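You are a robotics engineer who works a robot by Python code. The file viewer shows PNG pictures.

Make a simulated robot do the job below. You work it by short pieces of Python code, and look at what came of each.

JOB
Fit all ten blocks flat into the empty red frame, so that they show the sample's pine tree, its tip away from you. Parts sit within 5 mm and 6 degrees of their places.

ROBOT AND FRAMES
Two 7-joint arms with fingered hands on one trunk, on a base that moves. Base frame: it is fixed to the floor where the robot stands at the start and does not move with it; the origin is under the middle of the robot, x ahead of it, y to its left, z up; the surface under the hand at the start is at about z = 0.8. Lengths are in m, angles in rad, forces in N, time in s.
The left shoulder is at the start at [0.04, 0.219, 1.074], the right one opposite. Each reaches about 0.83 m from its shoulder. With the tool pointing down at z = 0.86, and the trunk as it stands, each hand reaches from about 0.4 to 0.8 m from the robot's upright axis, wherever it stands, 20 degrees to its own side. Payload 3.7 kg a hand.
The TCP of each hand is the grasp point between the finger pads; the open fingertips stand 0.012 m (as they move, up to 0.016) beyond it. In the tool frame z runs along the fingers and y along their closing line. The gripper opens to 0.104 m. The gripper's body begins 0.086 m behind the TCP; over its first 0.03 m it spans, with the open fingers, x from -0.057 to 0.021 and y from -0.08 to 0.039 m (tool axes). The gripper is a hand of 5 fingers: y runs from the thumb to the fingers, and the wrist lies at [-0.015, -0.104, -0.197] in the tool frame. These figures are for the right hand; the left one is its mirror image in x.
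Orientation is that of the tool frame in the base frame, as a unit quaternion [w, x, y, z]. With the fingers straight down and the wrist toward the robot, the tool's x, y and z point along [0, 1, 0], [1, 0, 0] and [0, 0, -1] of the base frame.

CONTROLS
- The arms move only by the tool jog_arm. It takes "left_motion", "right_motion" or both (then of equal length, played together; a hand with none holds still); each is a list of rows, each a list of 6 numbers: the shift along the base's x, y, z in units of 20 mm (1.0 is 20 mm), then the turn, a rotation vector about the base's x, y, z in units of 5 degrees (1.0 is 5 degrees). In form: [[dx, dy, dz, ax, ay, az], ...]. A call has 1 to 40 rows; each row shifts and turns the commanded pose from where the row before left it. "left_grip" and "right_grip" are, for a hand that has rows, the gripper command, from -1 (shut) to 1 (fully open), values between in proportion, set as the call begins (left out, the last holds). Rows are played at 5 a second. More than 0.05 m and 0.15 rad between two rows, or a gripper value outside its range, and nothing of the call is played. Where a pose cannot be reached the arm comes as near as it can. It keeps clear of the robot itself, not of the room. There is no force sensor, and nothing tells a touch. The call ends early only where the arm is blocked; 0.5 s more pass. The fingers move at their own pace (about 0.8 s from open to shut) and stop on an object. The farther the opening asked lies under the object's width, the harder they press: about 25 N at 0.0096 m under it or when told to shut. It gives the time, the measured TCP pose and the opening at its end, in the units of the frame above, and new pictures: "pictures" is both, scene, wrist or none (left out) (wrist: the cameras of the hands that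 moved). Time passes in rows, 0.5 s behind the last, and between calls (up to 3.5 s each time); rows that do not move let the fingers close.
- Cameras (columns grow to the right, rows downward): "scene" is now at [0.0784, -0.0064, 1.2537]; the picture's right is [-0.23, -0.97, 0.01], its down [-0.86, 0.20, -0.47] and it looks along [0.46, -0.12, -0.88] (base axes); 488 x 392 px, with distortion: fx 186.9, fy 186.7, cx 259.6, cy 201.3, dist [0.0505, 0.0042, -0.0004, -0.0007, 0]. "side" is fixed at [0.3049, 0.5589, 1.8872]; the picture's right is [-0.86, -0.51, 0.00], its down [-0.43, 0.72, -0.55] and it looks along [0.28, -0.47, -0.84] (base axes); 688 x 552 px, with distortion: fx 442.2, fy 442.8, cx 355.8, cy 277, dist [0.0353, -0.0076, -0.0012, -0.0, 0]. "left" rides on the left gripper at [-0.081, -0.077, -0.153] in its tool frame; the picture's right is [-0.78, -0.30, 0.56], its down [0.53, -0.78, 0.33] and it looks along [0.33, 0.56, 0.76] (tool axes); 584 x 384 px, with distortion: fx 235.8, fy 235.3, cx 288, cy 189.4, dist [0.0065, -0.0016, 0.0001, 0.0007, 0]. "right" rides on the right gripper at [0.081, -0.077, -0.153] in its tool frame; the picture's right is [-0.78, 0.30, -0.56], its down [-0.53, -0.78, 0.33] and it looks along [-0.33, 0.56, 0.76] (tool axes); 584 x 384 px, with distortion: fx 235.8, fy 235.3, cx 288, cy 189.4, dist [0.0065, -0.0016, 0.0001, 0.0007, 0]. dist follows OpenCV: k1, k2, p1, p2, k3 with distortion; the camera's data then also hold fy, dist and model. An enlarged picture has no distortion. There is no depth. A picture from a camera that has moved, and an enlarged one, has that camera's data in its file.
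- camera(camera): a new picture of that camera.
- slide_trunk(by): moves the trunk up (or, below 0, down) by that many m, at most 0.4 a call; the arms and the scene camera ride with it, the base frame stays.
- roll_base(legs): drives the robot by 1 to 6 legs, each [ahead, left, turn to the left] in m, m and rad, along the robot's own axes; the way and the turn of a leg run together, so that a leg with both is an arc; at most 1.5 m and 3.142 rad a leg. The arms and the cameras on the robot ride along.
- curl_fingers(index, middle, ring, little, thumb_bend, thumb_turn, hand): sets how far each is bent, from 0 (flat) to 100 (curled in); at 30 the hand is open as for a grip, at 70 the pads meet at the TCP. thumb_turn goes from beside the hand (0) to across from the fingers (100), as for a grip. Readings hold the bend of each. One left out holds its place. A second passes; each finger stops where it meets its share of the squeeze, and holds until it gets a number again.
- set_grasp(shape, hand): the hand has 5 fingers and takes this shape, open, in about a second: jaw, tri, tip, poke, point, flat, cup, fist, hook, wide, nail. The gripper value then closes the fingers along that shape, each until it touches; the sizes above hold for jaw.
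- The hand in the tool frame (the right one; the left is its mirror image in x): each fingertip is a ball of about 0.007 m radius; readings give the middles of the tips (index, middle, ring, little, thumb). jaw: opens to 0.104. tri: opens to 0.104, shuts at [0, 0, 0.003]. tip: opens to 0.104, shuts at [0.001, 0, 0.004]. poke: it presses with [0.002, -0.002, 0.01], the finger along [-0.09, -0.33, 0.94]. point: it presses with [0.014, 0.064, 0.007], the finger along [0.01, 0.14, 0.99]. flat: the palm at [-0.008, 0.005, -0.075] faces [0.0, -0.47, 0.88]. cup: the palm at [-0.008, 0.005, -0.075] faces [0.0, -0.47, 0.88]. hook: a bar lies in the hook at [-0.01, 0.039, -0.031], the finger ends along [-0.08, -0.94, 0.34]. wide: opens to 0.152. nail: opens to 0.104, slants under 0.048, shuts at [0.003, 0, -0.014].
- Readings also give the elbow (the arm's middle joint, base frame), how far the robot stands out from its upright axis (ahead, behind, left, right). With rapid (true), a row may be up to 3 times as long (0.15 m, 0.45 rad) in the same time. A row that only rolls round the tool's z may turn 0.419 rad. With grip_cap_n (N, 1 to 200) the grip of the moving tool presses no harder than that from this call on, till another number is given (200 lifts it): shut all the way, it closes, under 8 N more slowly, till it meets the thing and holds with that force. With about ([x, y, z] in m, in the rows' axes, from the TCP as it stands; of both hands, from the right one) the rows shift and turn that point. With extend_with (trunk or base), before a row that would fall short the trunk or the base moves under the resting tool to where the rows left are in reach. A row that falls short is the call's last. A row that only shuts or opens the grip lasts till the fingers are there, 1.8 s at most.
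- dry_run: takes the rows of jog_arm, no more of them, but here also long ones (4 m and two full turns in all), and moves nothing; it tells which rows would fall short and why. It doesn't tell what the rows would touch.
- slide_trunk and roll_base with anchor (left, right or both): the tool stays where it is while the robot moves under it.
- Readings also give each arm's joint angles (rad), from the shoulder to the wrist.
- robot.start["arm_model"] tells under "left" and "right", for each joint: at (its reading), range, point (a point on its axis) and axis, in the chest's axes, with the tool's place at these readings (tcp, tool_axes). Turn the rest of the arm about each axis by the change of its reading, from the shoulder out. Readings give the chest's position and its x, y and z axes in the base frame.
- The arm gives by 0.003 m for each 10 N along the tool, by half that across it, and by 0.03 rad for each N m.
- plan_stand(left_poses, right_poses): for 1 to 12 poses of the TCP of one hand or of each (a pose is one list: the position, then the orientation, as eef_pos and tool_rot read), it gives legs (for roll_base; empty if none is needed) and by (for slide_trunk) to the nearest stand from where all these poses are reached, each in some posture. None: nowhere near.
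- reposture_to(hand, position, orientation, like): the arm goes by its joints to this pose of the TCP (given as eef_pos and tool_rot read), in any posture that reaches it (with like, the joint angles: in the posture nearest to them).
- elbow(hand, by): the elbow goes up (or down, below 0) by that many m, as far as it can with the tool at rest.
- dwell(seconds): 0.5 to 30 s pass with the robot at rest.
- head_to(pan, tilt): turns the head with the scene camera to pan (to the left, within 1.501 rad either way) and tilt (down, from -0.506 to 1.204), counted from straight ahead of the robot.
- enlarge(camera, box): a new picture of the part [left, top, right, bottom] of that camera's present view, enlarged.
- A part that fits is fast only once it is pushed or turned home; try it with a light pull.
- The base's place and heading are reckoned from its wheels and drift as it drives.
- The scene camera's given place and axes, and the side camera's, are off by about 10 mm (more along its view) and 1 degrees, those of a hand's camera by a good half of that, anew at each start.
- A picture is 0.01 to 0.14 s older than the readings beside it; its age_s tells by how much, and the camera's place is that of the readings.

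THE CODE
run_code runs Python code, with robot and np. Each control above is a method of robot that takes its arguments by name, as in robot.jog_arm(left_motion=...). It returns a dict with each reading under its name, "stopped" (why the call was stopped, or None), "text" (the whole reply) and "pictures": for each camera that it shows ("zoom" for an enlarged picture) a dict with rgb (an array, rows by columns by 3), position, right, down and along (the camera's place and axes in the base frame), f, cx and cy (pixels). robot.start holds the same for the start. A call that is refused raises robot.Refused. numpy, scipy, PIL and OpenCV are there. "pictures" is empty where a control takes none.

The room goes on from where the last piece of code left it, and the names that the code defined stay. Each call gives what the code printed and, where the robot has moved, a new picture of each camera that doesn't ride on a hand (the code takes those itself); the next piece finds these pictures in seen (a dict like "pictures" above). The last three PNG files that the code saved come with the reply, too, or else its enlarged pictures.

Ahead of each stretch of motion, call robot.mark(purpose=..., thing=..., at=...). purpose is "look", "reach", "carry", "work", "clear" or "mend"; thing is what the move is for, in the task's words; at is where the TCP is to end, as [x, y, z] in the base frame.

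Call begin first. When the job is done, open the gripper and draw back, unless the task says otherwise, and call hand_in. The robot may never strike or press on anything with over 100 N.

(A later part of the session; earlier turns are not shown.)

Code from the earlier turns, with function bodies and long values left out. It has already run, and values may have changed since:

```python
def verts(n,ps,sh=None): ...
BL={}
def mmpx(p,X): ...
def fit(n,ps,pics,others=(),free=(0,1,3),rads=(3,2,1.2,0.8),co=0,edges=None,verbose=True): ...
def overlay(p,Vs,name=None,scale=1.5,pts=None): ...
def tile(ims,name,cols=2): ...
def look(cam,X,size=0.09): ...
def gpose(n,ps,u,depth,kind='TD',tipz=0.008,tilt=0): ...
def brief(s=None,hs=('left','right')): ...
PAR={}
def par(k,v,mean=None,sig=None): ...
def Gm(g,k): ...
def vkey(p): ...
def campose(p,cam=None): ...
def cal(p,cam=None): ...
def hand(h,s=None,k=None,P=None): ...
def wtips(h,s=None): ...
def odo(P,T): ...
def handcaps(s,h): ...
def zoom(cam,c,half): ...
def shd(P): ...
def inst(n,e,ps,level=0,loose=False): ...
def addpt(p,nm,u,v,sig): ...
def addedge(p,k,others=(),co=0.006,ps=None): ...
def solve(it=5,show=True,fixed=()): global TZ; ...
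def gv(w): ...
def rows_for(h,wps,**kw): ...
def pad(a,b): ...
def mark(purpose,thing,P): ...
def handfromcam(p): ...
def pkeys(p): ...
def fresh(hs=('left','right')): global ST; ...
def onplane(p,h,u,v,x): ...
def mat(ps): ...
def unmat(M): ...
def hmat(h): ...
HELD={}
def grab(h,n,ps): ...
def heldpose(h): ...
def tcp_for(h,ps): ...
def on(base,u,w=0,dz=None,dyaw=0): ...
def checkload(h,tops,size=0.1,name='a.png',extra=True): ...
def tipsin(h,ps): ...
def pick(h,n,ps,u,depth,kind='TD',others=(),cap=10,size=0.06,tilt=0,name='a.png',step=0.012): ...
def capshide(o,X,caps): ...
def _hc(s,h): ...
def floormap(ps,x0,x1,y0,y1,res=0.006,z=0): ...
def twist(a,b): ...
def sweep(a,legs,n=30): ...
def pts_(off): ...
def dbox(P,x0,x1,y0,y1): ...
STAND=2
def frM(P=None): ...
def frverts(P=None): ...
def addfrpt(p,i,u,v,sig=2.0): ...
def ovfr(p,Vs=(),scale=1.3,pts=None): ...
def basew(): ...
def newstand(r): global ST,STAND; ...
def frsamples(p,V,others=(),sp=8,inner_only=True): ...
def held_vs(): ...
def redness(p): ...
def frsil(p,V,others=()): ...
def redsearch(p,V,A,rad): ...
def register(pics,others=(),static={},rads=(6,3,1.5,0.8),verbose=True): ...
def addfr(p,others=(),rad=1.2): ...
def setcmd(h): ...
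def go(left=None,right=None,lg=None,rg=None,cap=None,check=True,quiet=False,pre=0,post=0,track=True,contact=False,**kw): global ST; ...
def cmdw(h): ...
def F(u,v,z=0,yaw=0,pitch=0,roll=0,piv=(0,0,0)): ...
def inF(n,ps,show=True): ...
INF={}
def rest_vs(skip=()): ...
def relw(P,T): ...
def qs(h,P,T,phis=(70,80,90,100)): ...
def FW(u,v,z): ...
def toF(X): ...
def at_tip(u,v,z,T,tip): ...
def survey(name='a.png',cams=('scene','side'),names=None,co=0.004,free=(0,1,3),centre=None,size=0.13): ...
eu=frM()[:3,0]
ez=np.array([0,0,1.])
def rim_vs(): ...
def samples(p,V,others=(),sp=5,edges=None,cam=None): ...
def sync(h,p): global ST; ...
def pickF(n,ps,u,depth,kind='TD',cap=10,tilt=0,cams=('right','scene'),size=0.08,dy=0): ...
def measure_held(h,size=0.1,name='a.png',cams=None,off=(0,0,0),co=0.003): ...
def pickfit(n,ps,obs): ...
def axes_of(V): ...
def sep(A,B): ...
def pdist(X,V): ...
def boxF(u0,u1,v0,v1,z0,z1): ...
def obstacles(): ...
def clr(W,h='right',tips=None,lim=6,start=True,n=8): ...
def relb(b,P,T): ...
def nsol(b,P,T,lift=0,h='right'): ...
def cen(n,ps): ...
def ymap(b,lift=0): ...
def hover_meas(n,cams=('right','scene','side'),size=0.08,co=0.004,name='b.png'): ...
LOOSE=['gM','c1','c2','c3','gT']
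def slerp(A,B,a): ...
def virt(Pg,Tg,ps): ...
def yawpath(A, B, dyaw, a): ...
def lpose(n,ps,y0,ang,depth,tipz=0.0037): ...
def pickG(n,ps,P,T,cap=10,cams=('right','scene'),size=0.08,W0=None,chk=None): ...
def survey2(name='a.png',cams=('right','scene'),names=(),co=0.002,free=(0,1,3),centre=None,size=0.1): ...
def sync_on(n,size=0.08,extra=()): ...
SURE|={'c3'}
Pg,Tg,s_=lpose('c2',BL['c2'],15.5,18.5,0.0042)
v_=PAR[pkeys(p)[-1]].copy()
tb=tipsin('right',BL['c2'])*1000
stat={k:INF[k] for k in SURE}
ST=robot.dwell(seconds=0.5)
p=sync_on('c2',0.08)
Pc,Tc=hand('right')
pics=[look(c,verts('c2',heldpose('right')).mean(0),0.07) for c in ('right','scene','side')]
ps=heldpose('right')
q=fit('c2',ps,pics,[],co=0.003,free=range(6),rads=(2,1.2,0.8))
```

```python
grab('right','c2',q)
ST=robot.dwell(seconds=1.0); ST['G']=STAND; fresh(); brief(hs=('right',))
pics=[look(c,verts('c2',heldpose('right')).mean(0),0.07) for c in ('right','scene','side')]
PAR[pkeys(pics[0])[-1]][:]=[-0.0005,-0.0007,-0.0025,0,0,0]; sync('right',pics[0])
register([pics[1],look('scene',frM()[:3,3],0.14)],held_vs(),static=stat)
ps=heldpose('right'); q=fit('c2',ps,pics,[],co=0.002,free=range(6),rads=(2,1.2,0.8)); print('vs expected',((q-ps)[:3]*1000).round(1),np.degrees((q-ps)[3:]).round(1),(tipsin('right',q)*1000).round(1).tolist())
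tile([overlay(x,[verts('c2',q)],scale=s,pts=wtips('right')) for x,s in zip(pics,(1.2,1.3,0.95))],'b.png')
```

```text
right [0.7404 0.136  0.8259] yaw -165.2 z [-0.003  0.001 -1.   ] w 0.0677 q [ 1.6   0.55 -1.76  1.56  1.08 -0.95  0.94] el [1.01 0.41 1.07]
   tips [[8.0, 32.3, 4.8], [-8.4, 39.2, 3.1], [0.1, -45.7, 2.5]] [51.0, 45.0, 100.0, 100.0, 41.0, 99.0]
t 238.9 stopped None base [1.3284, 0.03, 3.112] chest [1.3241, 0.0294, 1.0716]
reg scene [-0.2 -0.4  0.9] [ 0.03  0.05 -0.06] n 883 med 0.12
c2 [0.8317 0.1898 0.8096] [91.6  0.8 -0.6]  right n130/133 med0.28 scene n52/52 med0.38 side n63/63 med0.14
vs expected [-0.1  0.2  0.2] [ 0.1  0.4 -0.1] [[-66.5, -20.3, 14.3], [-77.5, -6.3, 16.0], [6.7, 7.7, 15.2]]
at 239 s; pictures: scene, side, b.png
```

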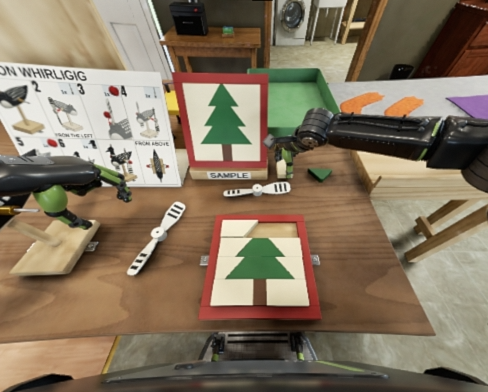

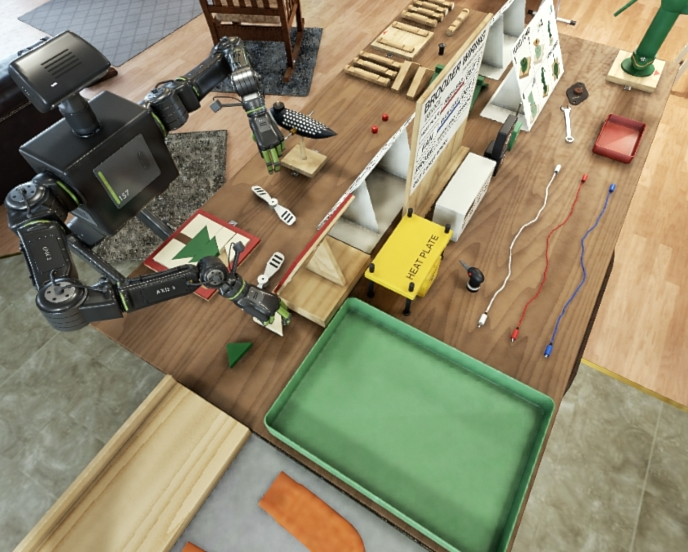

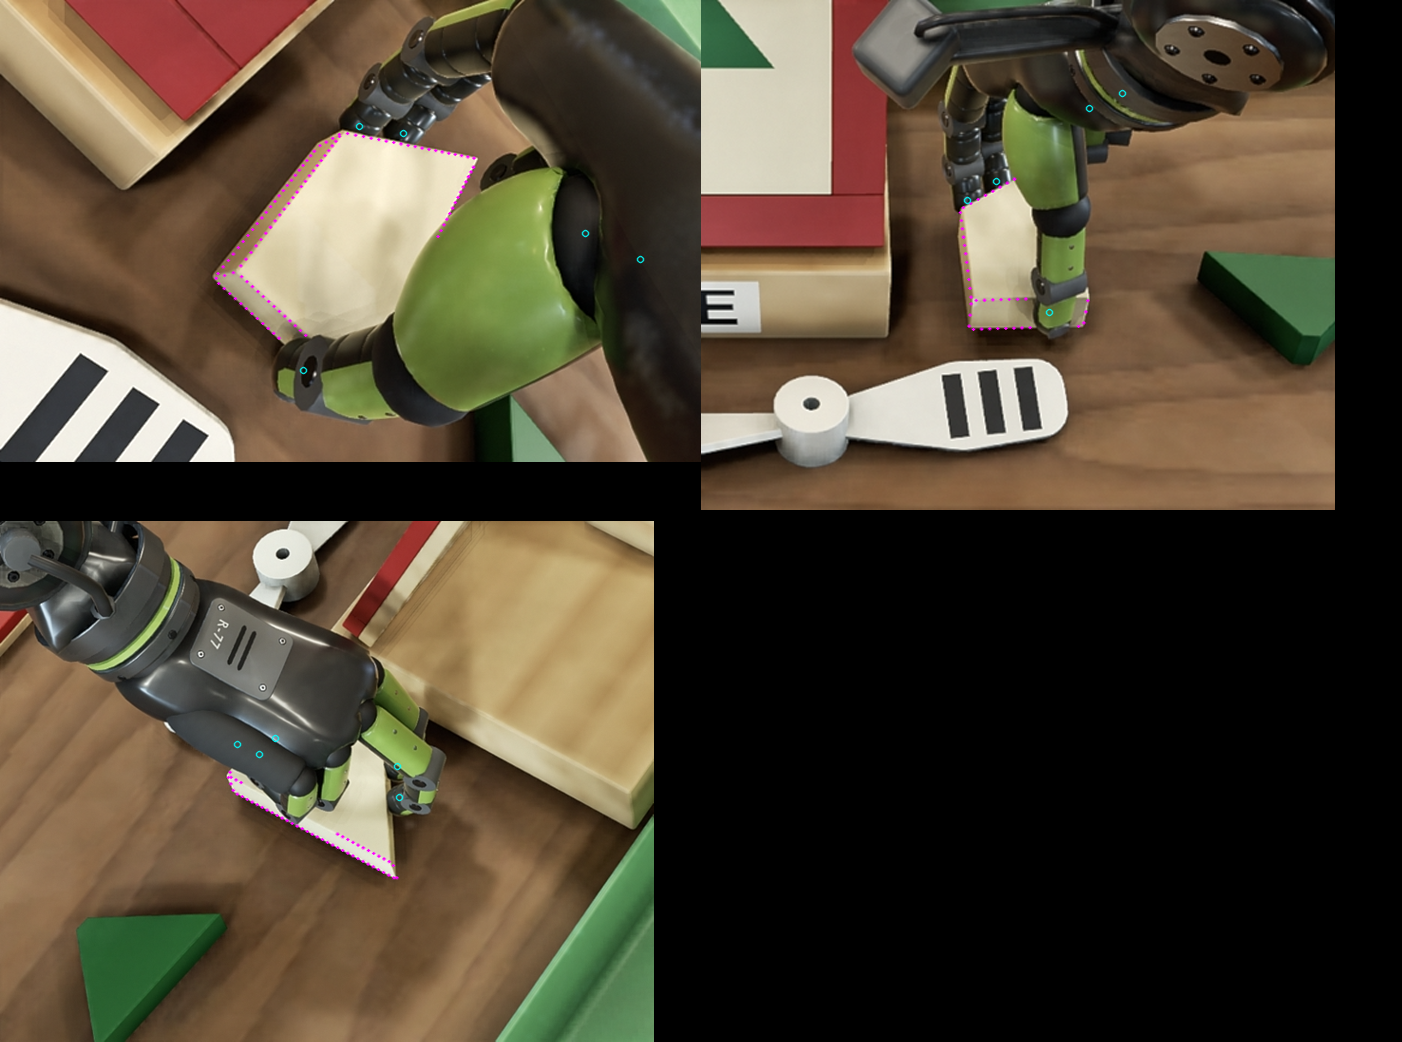

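```python
grab('right','c2',q)
Pc,Tc=hand('right'); P2,T2=tcp_for('right',F(98,80,36,0,0,4))
W=[(Pc+[0.003,0.006,0.018],Tc,0.018),(Pc+[0.02,0.016,0.04],yawpath(Tc,T2,88.5,0.08),0.03),(P2,T2,0.03),(*tcp_for('right',F(97.5,75,22,0,0,5)),0.012),(*tcp_for('right',F(97.5,74.6,19,0,0,5)),0.005)]
clr(W+[tcp_for('right',F(97.8,74.3,6,0,0,5)),tcp_for('right',F(99.5,75.5,1.3,0,0,5))]); print(len(rows_for('right',W,ang=8)))
go(right=W,track=False)
q,pics=measure_held('right',size=0.1)
```

```text
leg 1 
 leg 2 
 leg 3 
 leg 4 blk/c1 4.9
 leg 5 blk/c1 2.4
 leg 6 blk/rimF 1.3 blk/c1 2.1 blk/rimR 2.2 idx/c1 4.1 th/rimR 4.5
 leg 7 th/rimR -0.2 blk/rimR 0.1 blk/rimF 0.2 blk/floor 1.3 idx/c1 1.8 blk/c1 2.2
17
right [0.979  0.1123 0.8486] yaw -76.7 z [ 0.012 -0.098 -0.995] w 0.066 q [ 1.45  0.87 -1.56  2.03  1.99 -0.97 -0.85] el [1.08 0.49 1.05]
   tips [[8.0, 32.3, 4.8], [-9.1, 38.5, 4.3], [1.3, -45.8, 3.1]] [51.0, 46.0, 100.0, 100.0, 42.0, 99.0]
t 242.7 stopped None base [1.3284, 0.03, 3.112] chest [1.3247, 0.0294, 1.0773]
   right off its command [-0.6  1.3  1.4] [ 0.11 -0.11  0.2 ]
reg right [ 0.2 -1.4 -0.6] [-0.15  0.08 -0.13] n 975 med 0.20
reg scene [ 0.2 -0.8  1.3] [-0.02  0.   -0.03] n 1133 med 0.15
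c2 [1.0312 0.2069 0.8299] [-181.3   -2.3    5.4]  right n77/78 med0.15 scene n81/82 med0.11 side n95/100 med0.10
  vs expected [2.8 1.3 1.6] [-1.3 -2.3  0.7]
  c2 in frame: uvz [101.1  73.8  20.4] yaw -1.3 pitch,roll [-2.3  5.4] bottom corners [[43.3, 50.7, 26.7], [100.6, 49.2, 21.3], [101.6, 98.3, 19.4], [7.4, 100.7, 28.3]]
  tips in block [[-67.4, -19.6, 11.0], [-78.2, -5.0, 11.9], [5.5, 9.1, 13.3]] in frame [[34.6, 56.3, 38.4], [24.3, 71.2, 39.7], [108.1, 83.2, 32.7]]
at 243 s; pictures: scene, side, a.png
```

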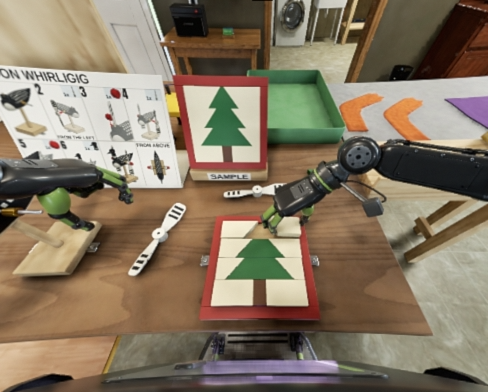

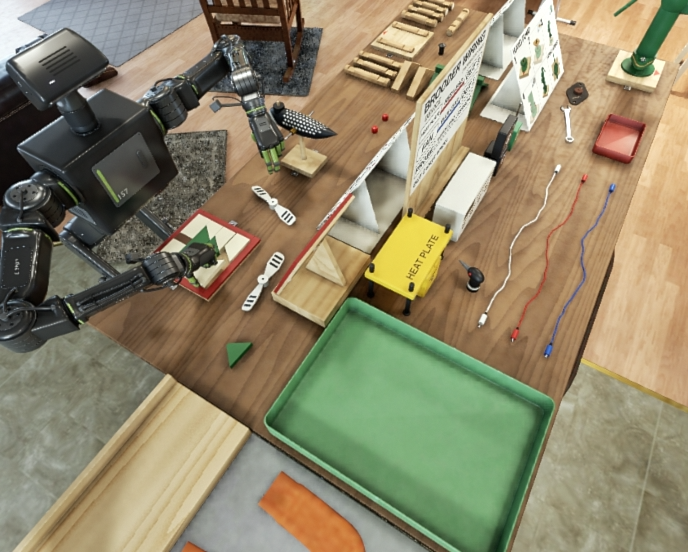

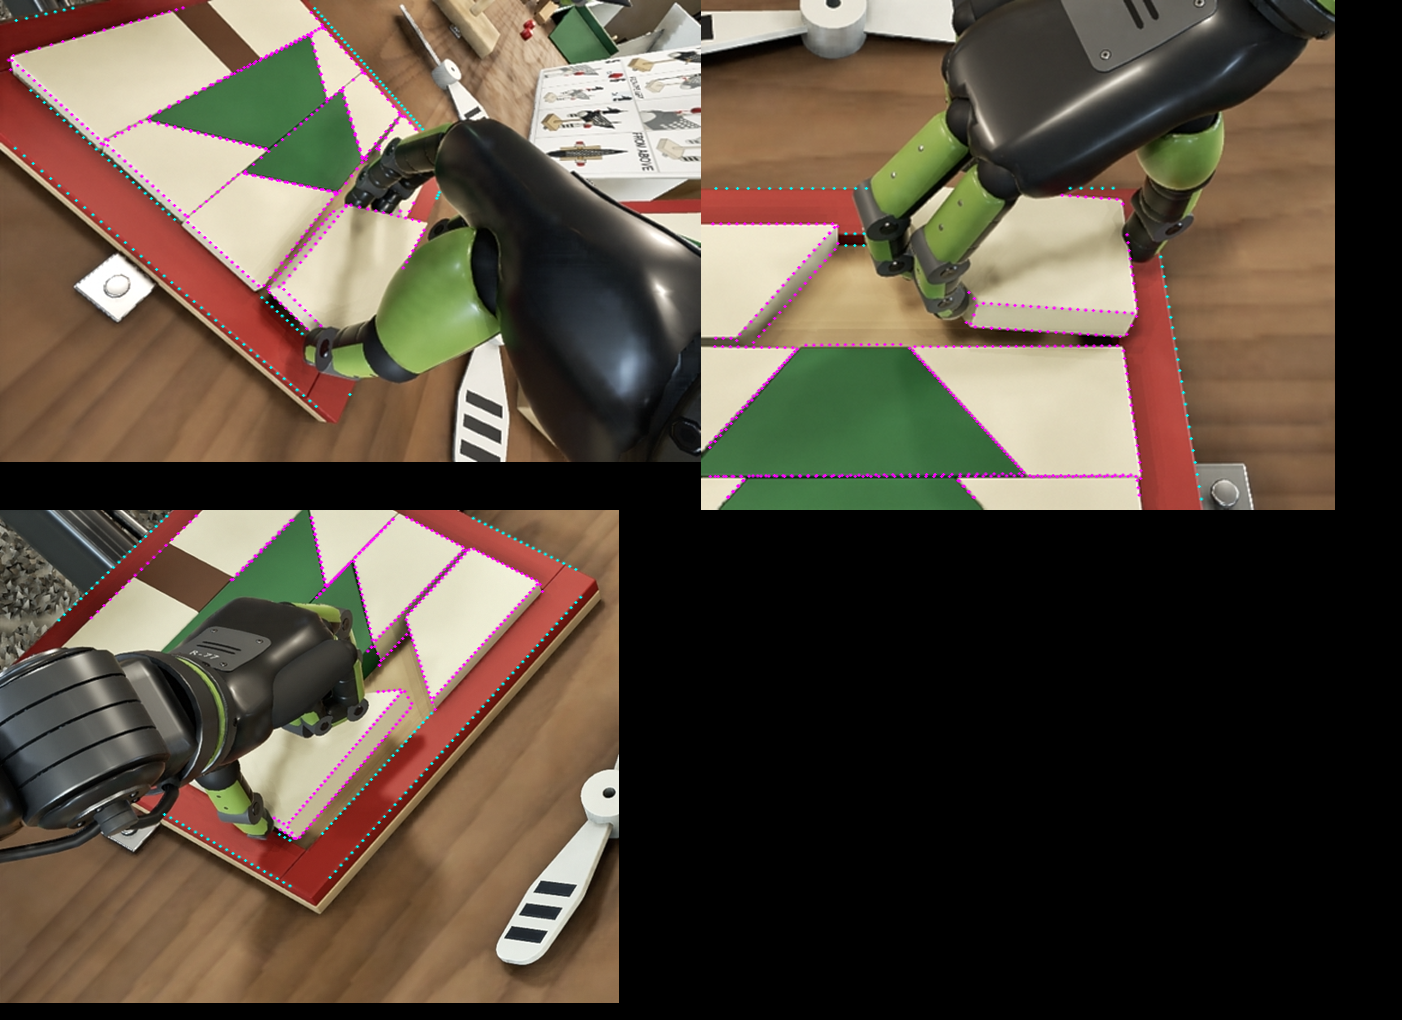

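```python
W=[(*tcp_for('right',F(98.2,74.5,18.5,0.3,0,5.5)),0.005),(*tcp_for('right',F(98,74.4,12,0.3,0,5.5)),0.005)]
clr(W); go(right=W,track=False,contact=True)
q,pics=measure_held('right',size=0.1)
```

```text
leg 1 blk/c1 2.2
 leg 2 blk/c1 2.0 blk/rimR 2.9 blk/rimF 3.0
right [0.9792 0.1104 0.8395] yaw -75.0 z [-0.028 -0.095 -0.995] w 0.0684 q [ 1.43  0.87 -1.57  2.05  1.94 -0.95 -0.87] el [1.08 0.48 1.05]
   tips [[8.0, 32.3, 4.8], [-9.1, 38.5, 4.3], [-1.0, -44.4, 2.8]] [51.0, 45.0, 100.0, 100.0, 40.0, 99.0]
t 243.8 stopped None base [1.3284, 0.03, 3.112] chest [1.3247, 0.0293, 1.0773]
   right off its command [-1.8  1.4  0.1] [0.28 0.12 0.1 ]
reg right [ 0.6 -1.8 -0.1] [-0.17  0.13 -0.14] n 946 med 0.23
reg scene [ 0.2 -0.3  1. ] [ 0.05 -0.01 -0.03] n 1157 med 0.14
c2 [1.0283 0.2035 0.8207] [-178.5   -0.3    5.3]  right n75/76 med0.09 scene n77/78 med0.10 side n99/100 med0.09
  vs expected [-1.2 -0.6 -0.4] [ 1.2 -0.5 -0. ]
  c2 in frame: uvz [97.8 76.6 11.2] yaw 1.4 pitch,roll [-0.3  5.3] bottom corners [[41.1, 50.7, 16.6], [98.4, 52.1, 11.3], [97.2, 101.2, 11.0], [2.9, 98.9, 19.8]]
  tips in block [[-67.3, -19.6, 11.2], [-77.8, -4.8, 12.3], [4.3, 9.4, 14.2]] in frame [[32.3, 55.5, 28.6], [21.6, 70.0, 30.6], [103.1, 86.2, 24.8]]
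at 244 s; pictures: scene, side, a.png
```

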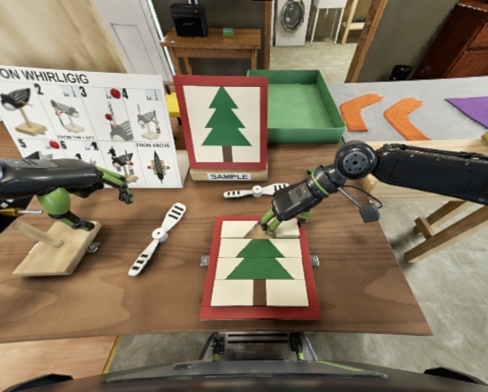

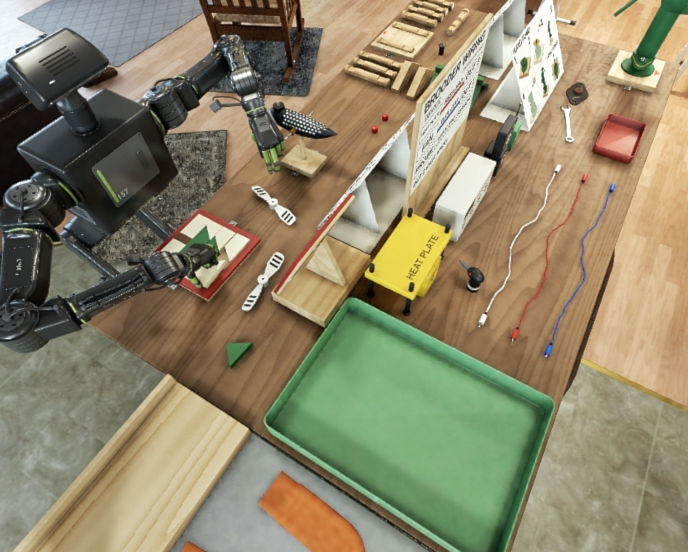

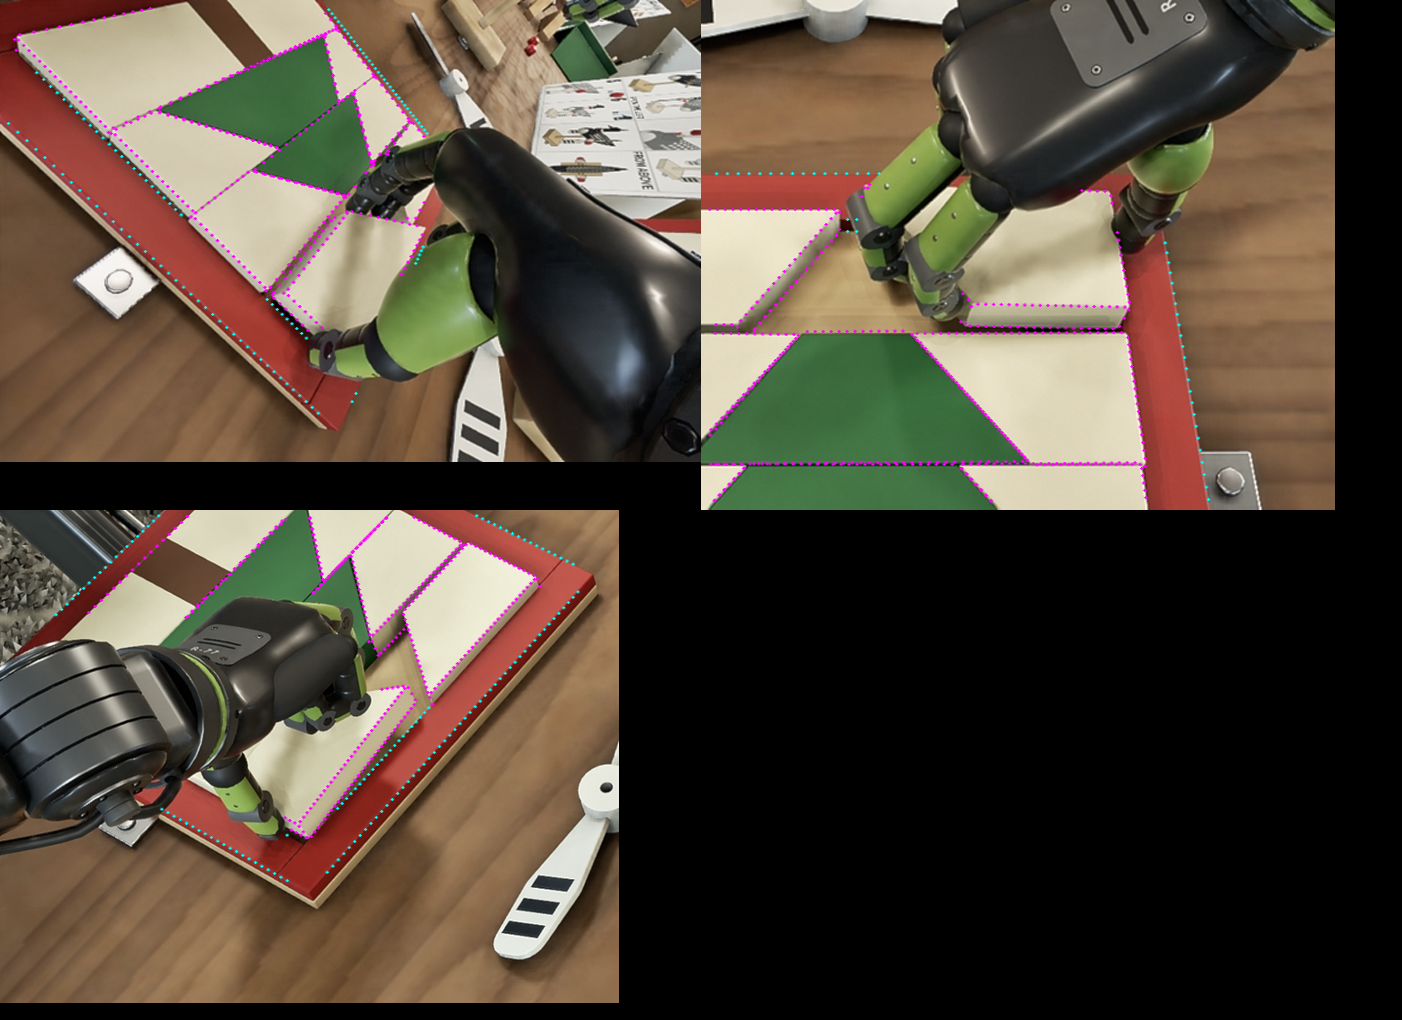

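```python
W=[(*tcp_for('right',F(98.2,74.5,10.3,0.4,0,5.5)),0.005)]
clr(W); go(right=W,track=False,contact=True)
q,pics=measure_held('right',size=0.1)
```

```text
leg 1 blk/rimF 1.3 blk/c1 2.0 blk/rimR 2.0 idx/c1 5.9
right [0.9806 0.109  0.84  ] yaw -76.0 z [-0.03  -0.105 -0.994] w 0.0684 q [ 1.43  0.88 -1.57  2.06  1.93 -0.93 -0.86] el [1.08 0.49 1.05]
   tips [[8.0, 32.3, 4.8], [-9.1, 38.5, 4.3], [-1.0, -44.4, 2.8]] [51.0, 45.0, 100.0, 100.0, 40.0, 99.0]
t 244.6 stopped None base [1.3284, 0.03, 3.112] chest [1.3247, 0.0293, 1.0773]
   right off its command [-1.2  1.2 -0.2] [-0.18 -0.17  0.13]
reg right [-0.6 -0.9 -0.3] [-0.29  0.01 -0.18] n 955 med 0.26
reg scene [-0.2 -0.4  1. ] [ 0.05  0.03 -0.07] n 1169 med 0.15
c2 [1.0308 0.2037 0.8195] [-179.7   -0.6    6. ]  right n74/75 med0.13 scene n62/63 med0.18 side n103/104 med0.07
  vs expected [ 0.3 -0.  -0.1] [-0.1 -0.3  0.2]
  c2 in frame: uvz [98.  74.1 10. ] yaw 0.3 pitch,roll [-0.6  6. ] bottom corners [[40.8, 49.3, 16.3], [98.1, 49.6, 10.2], [97.9, 98.7, 9.8], [3.7, 98.3, 19.6]]
  tips in block [[-67.3, -19.5, 10.9], [-77.8, -4.8, 12.0], [4.2, 9.7, 14.3]] in frame [[32.3, 54.4, 28.1], [21.8, 69.2, 30.1], [103.6, 84.0, 23.7]]
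at 245 s; pictures: scene, side, a.png
```

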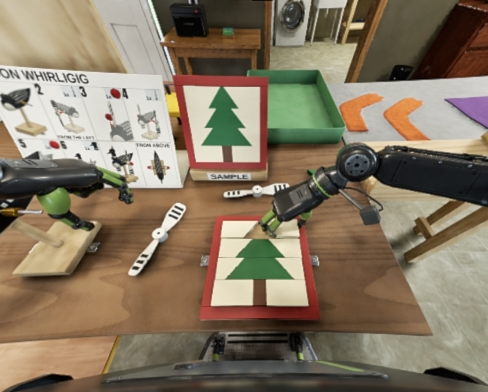

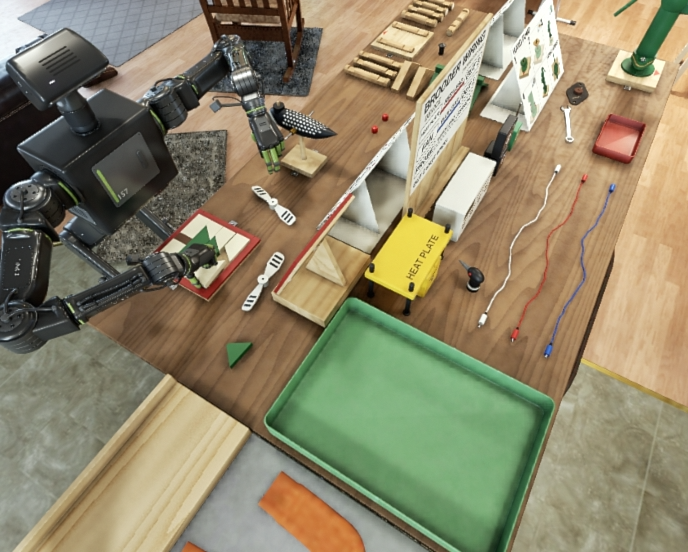

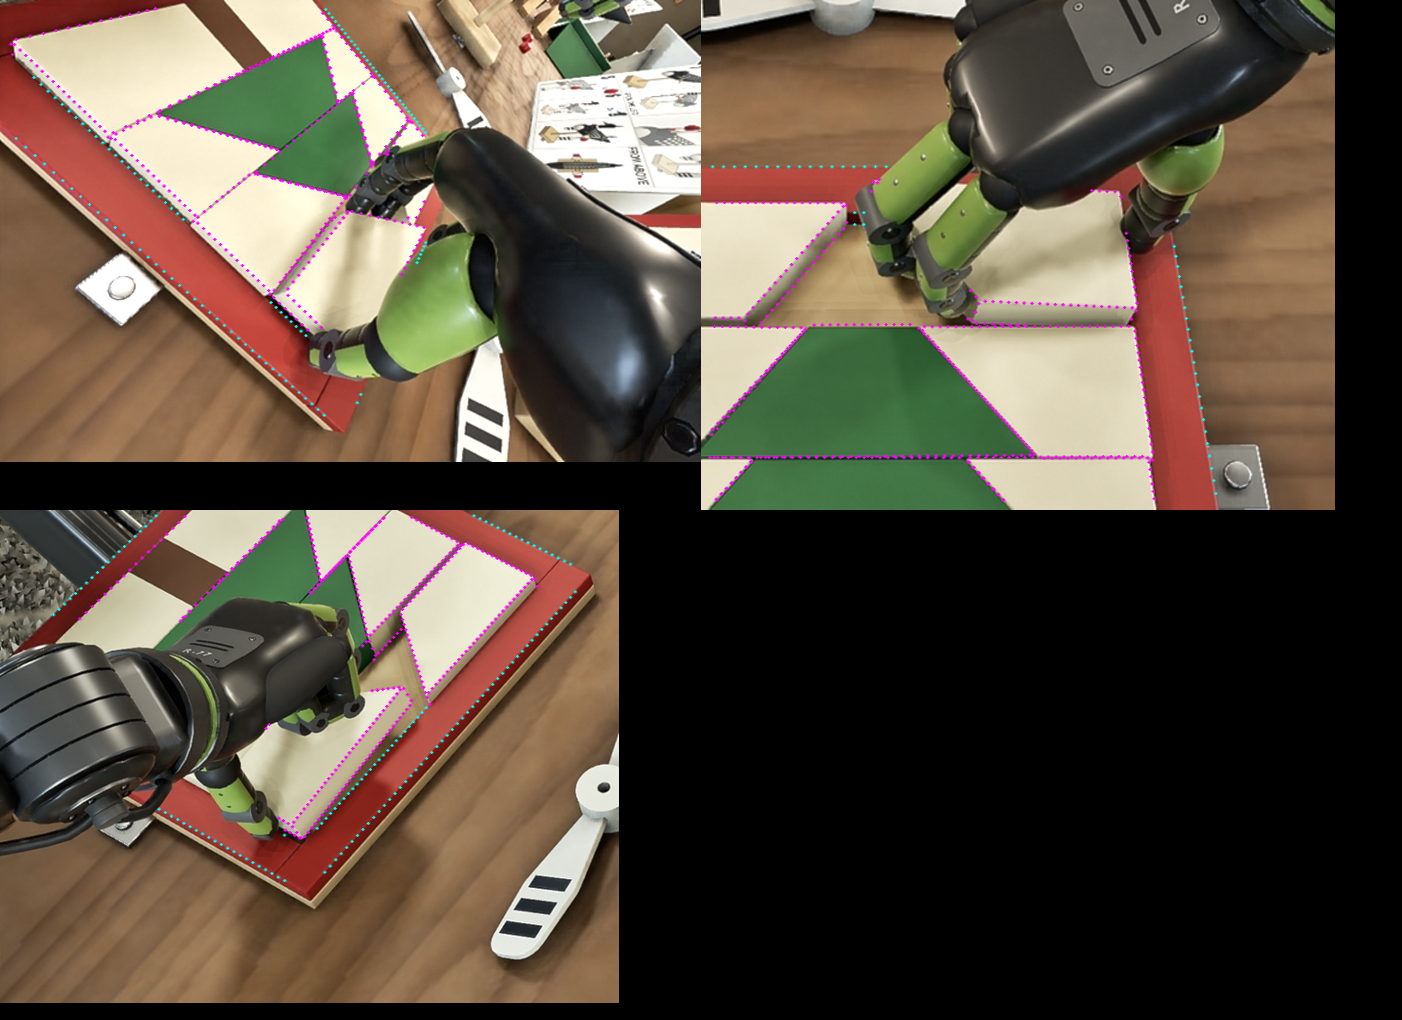

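```python
ps=heldpose('right'); qf,_=inF('c2',ps,False); yw=np.degrees(qf[3])-90; pt,rl=np.degrees(qf[4:])
W=[(*tcp_for('right',F(98.0,74.2,6.5,yw,pt,rl)),0.004),(*tcp_for('right',F(99.3,75.3,3.7,yw,pt,rl)),0.004)]
clr(W); go(right=W,track=False,contact=True)
q,pics=measure_held('right',size=0.1)
```

```text
leg 1 blk/rimF 1.5 blk/c1 1.9 blk/rimR 1.9 idx/c1 3.3 th/rimR 4.1
 leg 2 blk/rimR 0.3 blk/rimF 0.4 th/rimR 1.3 blk/c1 2.1 idx/c1 2.4 blk/floor 3.5
right [0.9806 0.1104 0.8337] yaw -75.9 z [-0.029 -0.103 -0.994] w 0.0684 q [ 1.42  0.88 -1.58  2.05  1.92 -0.92 -0.86] el [1.08 0.49 1.04]
   tips [[8.0, 32.3, 4.8], [-9.1, 38.5, 4.3], [-1.0, -44.4, 2.8]] [51.0, 45.0, 100.0, 100.0, 40.0, 99.0]
t 245.2 stopped None base [1.3284, 0.03, 3.112] chest [1.3248, 0.0292, 1.0774]
   right off its command [-1.3 -0.3  1.2] [-0.03 -0.17  0.24]
reg right [ 1.  -1.2  0.1] [-0.15  0.15 -0.12] n 935 med 0.23
reg scene [-0.5 -0.6  1.2] [ 0.01  0.05 -0.12] n 1164 med 0.17
c2 [1.0298 0.2035 0.8143] [-179.6   -0.5    6. ]  right n70/70 med0.19 scene n53/55 med0.17 side n83/84 med0.05
  vs expected [ 0.   0.  -0.1] [ 0.   0.1 -0.1]
  c2 in frame: uvz [97.7 75.2  4.8] yaw 0.4 pitch,roll [-0.5  6. ] bottom corners [[40.7, 50.2, 11.0], [97.9, 50.6, 5.0], [97.6, 99.8, 4.6], [3.4, 99.2, 14.4]]
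  tips in block [[-67.3, -19.5, 11.1], [-77.9, -4.7, 12.2], [4.2, 9.7, 14.4]] in frame [[32.1, 55.4, 23.0], [21.6, 70.1, 25.1], [103.3, 85.0, 18.6]]
at 245 s; pictures: scene, side, a.png
```

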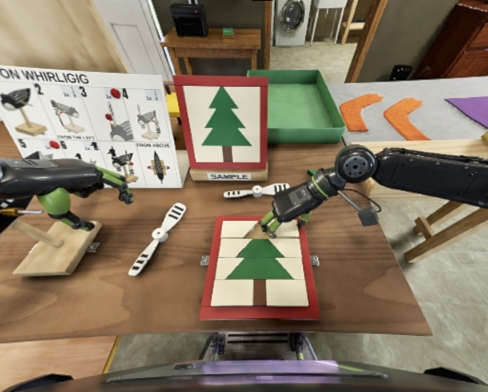

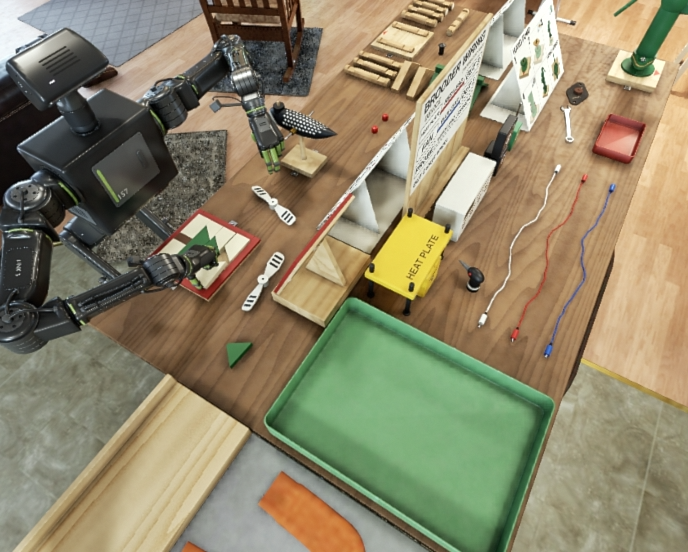

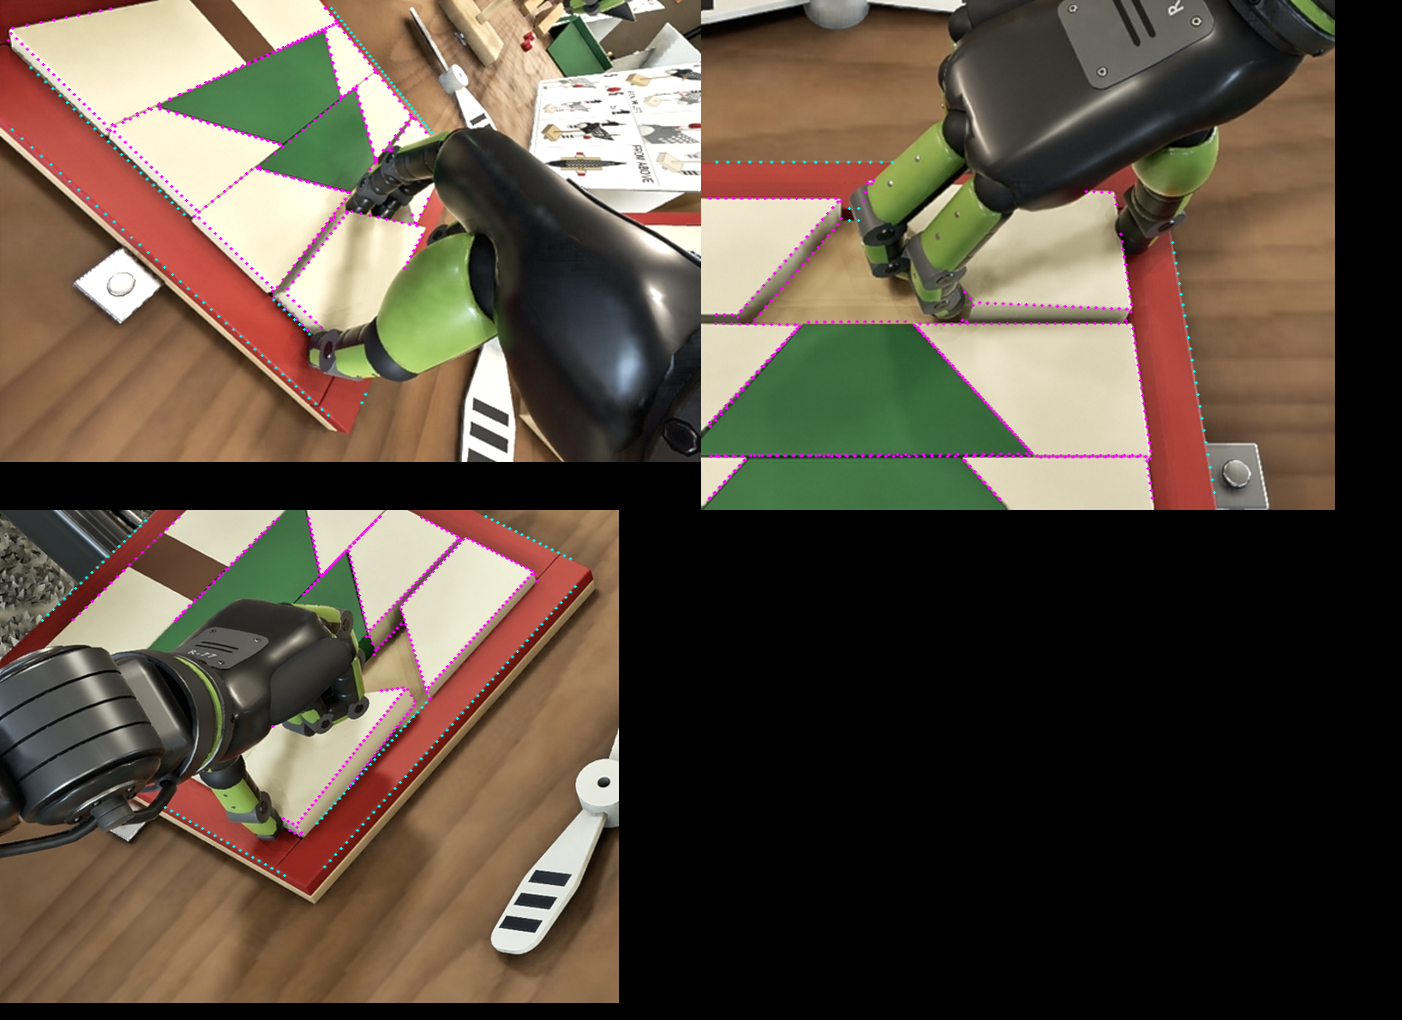

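```python
Pc,Tc=hand('right')
go(right=[(Pc+0.0021*eu-0.0016*ez,Tc,0.004)],track=False,contact=True)
mark('clear','cream block c2',hand('right')[0])
go(right=[],rg=gv(0.086)); HELD.pop('right'); INF['c2']=F(99.3,75,0)
pics=survey2('a.png',cams=('right','scene','side'),names=['c2'],centre=FW(55,70,15),free=range(6),co=0.003); inF('c2',INF['c2']);
```

```text
right [0.9797 0.1118 0.8339] yaw -75.8 z [-0.034 -0.098 -0.995] w 0.0688 q [ 1.42  0.88 -1.58  2.06  1.92 -0.92 -0.86] el [1.08 0.49 1.04]
   tips [[8.0, 32.3, 4.8], [-9.9, 39.7, 3.9], [-1.4, -45.1, 4.8]] [51.0, 45.0, 100.0, 100.0, 40.0, 100.0]
t 245.9 stopped None base [1.3284, 0.0299, 3.112] chest [1.3255, 0.0292, 1.0763]
   right off its command [-0.8 -0.8  2. ] [0.23 0.1  0.25]
right [0.9784 0.117  0.832 ] yaw -75.9 z [-0.031 -0.105 -0.994] w 0.0889 q [ 1.41  0.89 -1.57  2.05  1.93 -0.93 -0.88] el [1.09 0.49 1.04]
   tips [[7.8, 48.8, 5.2], [-8.8, 48.9, 3.8], [0.9, -61.8, -0.4]] [37.0, 37.0, 97.0, 98.0, 37.0, 98.0]
t 247.2 stopped None base [1.3283, 0.0301, 3.11] chest [1.3245, 0.0303, 1.0773]
reg right [-0.5 -1.1  0.1] [-0.05  0.18 -0.  ] n 890 med 0.42
reg scene [-0.3 -1.3  1.4] [-0.05  0.04 -0.11] n 1210 med 0.23
  c2 u 97.6 v 73.9 z 0.2 yaw -0.1 [-0.6  0. ]
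  tips [[23.1, 52.4, 21.8], [18.7, 68.3, 24.1], [127.8, 89.0, 17.2]]
  c2 in frame: uvz [97.6 73.9  0.2] yaw -0.1 pitch,roll [-0.6  0. ] bottom corners [[40.0, 49.3, 0.5], [97.6, 49.3, 0.5], [97.7, 98.4, -0.0], [3.0, 98.6, 0.0]]
at 247 s; pictures: scene, side, a.png
```

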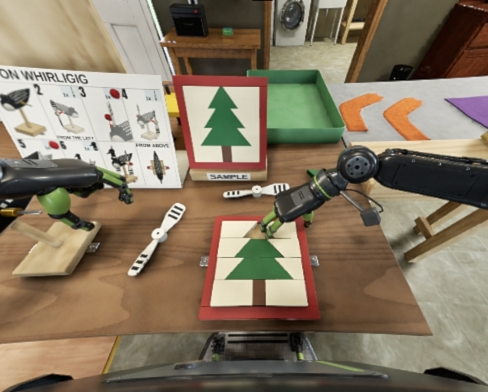

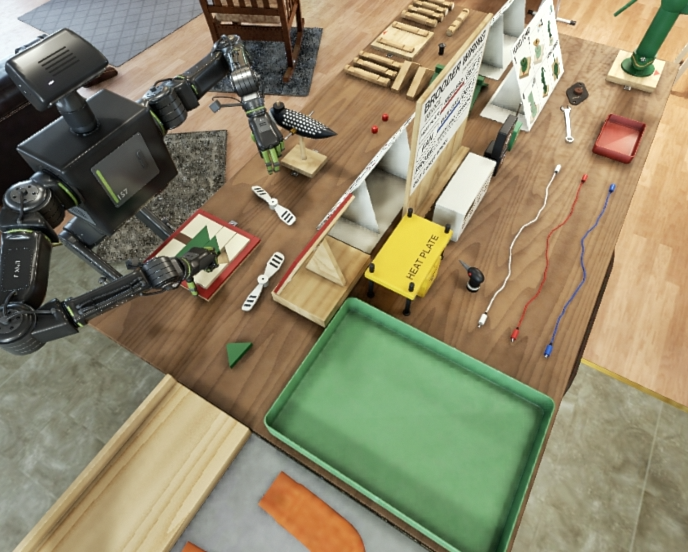

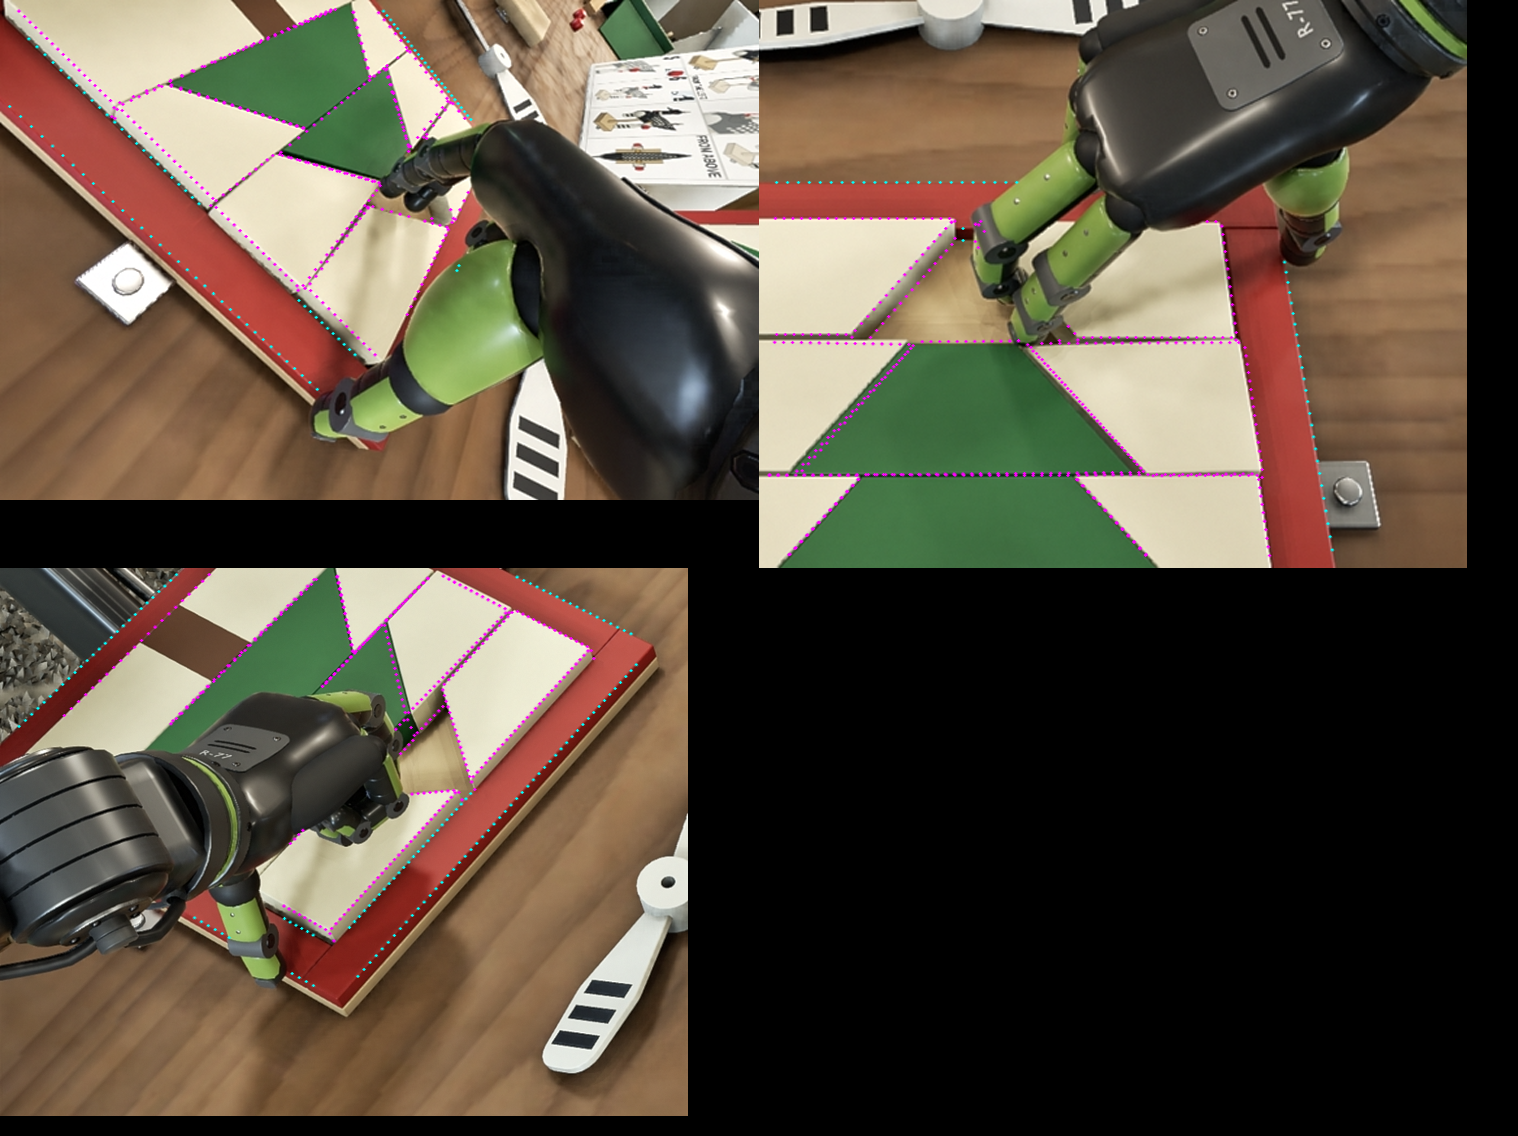

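```python
INF['c2']=F(97.6,73.9,0,-0.1); INF['gM']=F(-1,23.4,0)
pics=survey2('a.png',cams=('scene','side'),names=['gM','c3','c1','c2','n3'],co=0.002,size=0.13)
X=wtips('right')[4]
ps_=[look(c,X,0.04) for c in ('right','scene','side')]
tile([ovfr(x,[],scale=s,pts=wtips('right')) for x,s in zip(ps_,(1.1,1.2,0.9))],'b.png')
```

```text
reg scene [ 0.5 -0.7  1.1] [ 0.   -0.03 -0.03] n 934 med 0.16
  gM u -3.2 v 23.5 z 0.0 yaw 0.7 
  c3 u -100.1 v 24.4 z 0.0 yaw -0.1 
  c1 u 99.4 v 24.6 z 0.0 yaw 2.1 
  c2 u 97.3 v 74.0 z 0.0 yaw -0.1 
  n3 u -99.6 v 75.7 z 0.0 yaw -0.1 
  tips [[23.1, 52.4, 21.8], [18.7, 68.3, 24.1], [127.8, 89.0, 17.2]]
at 247 s; pictures: a.png, b.png
```

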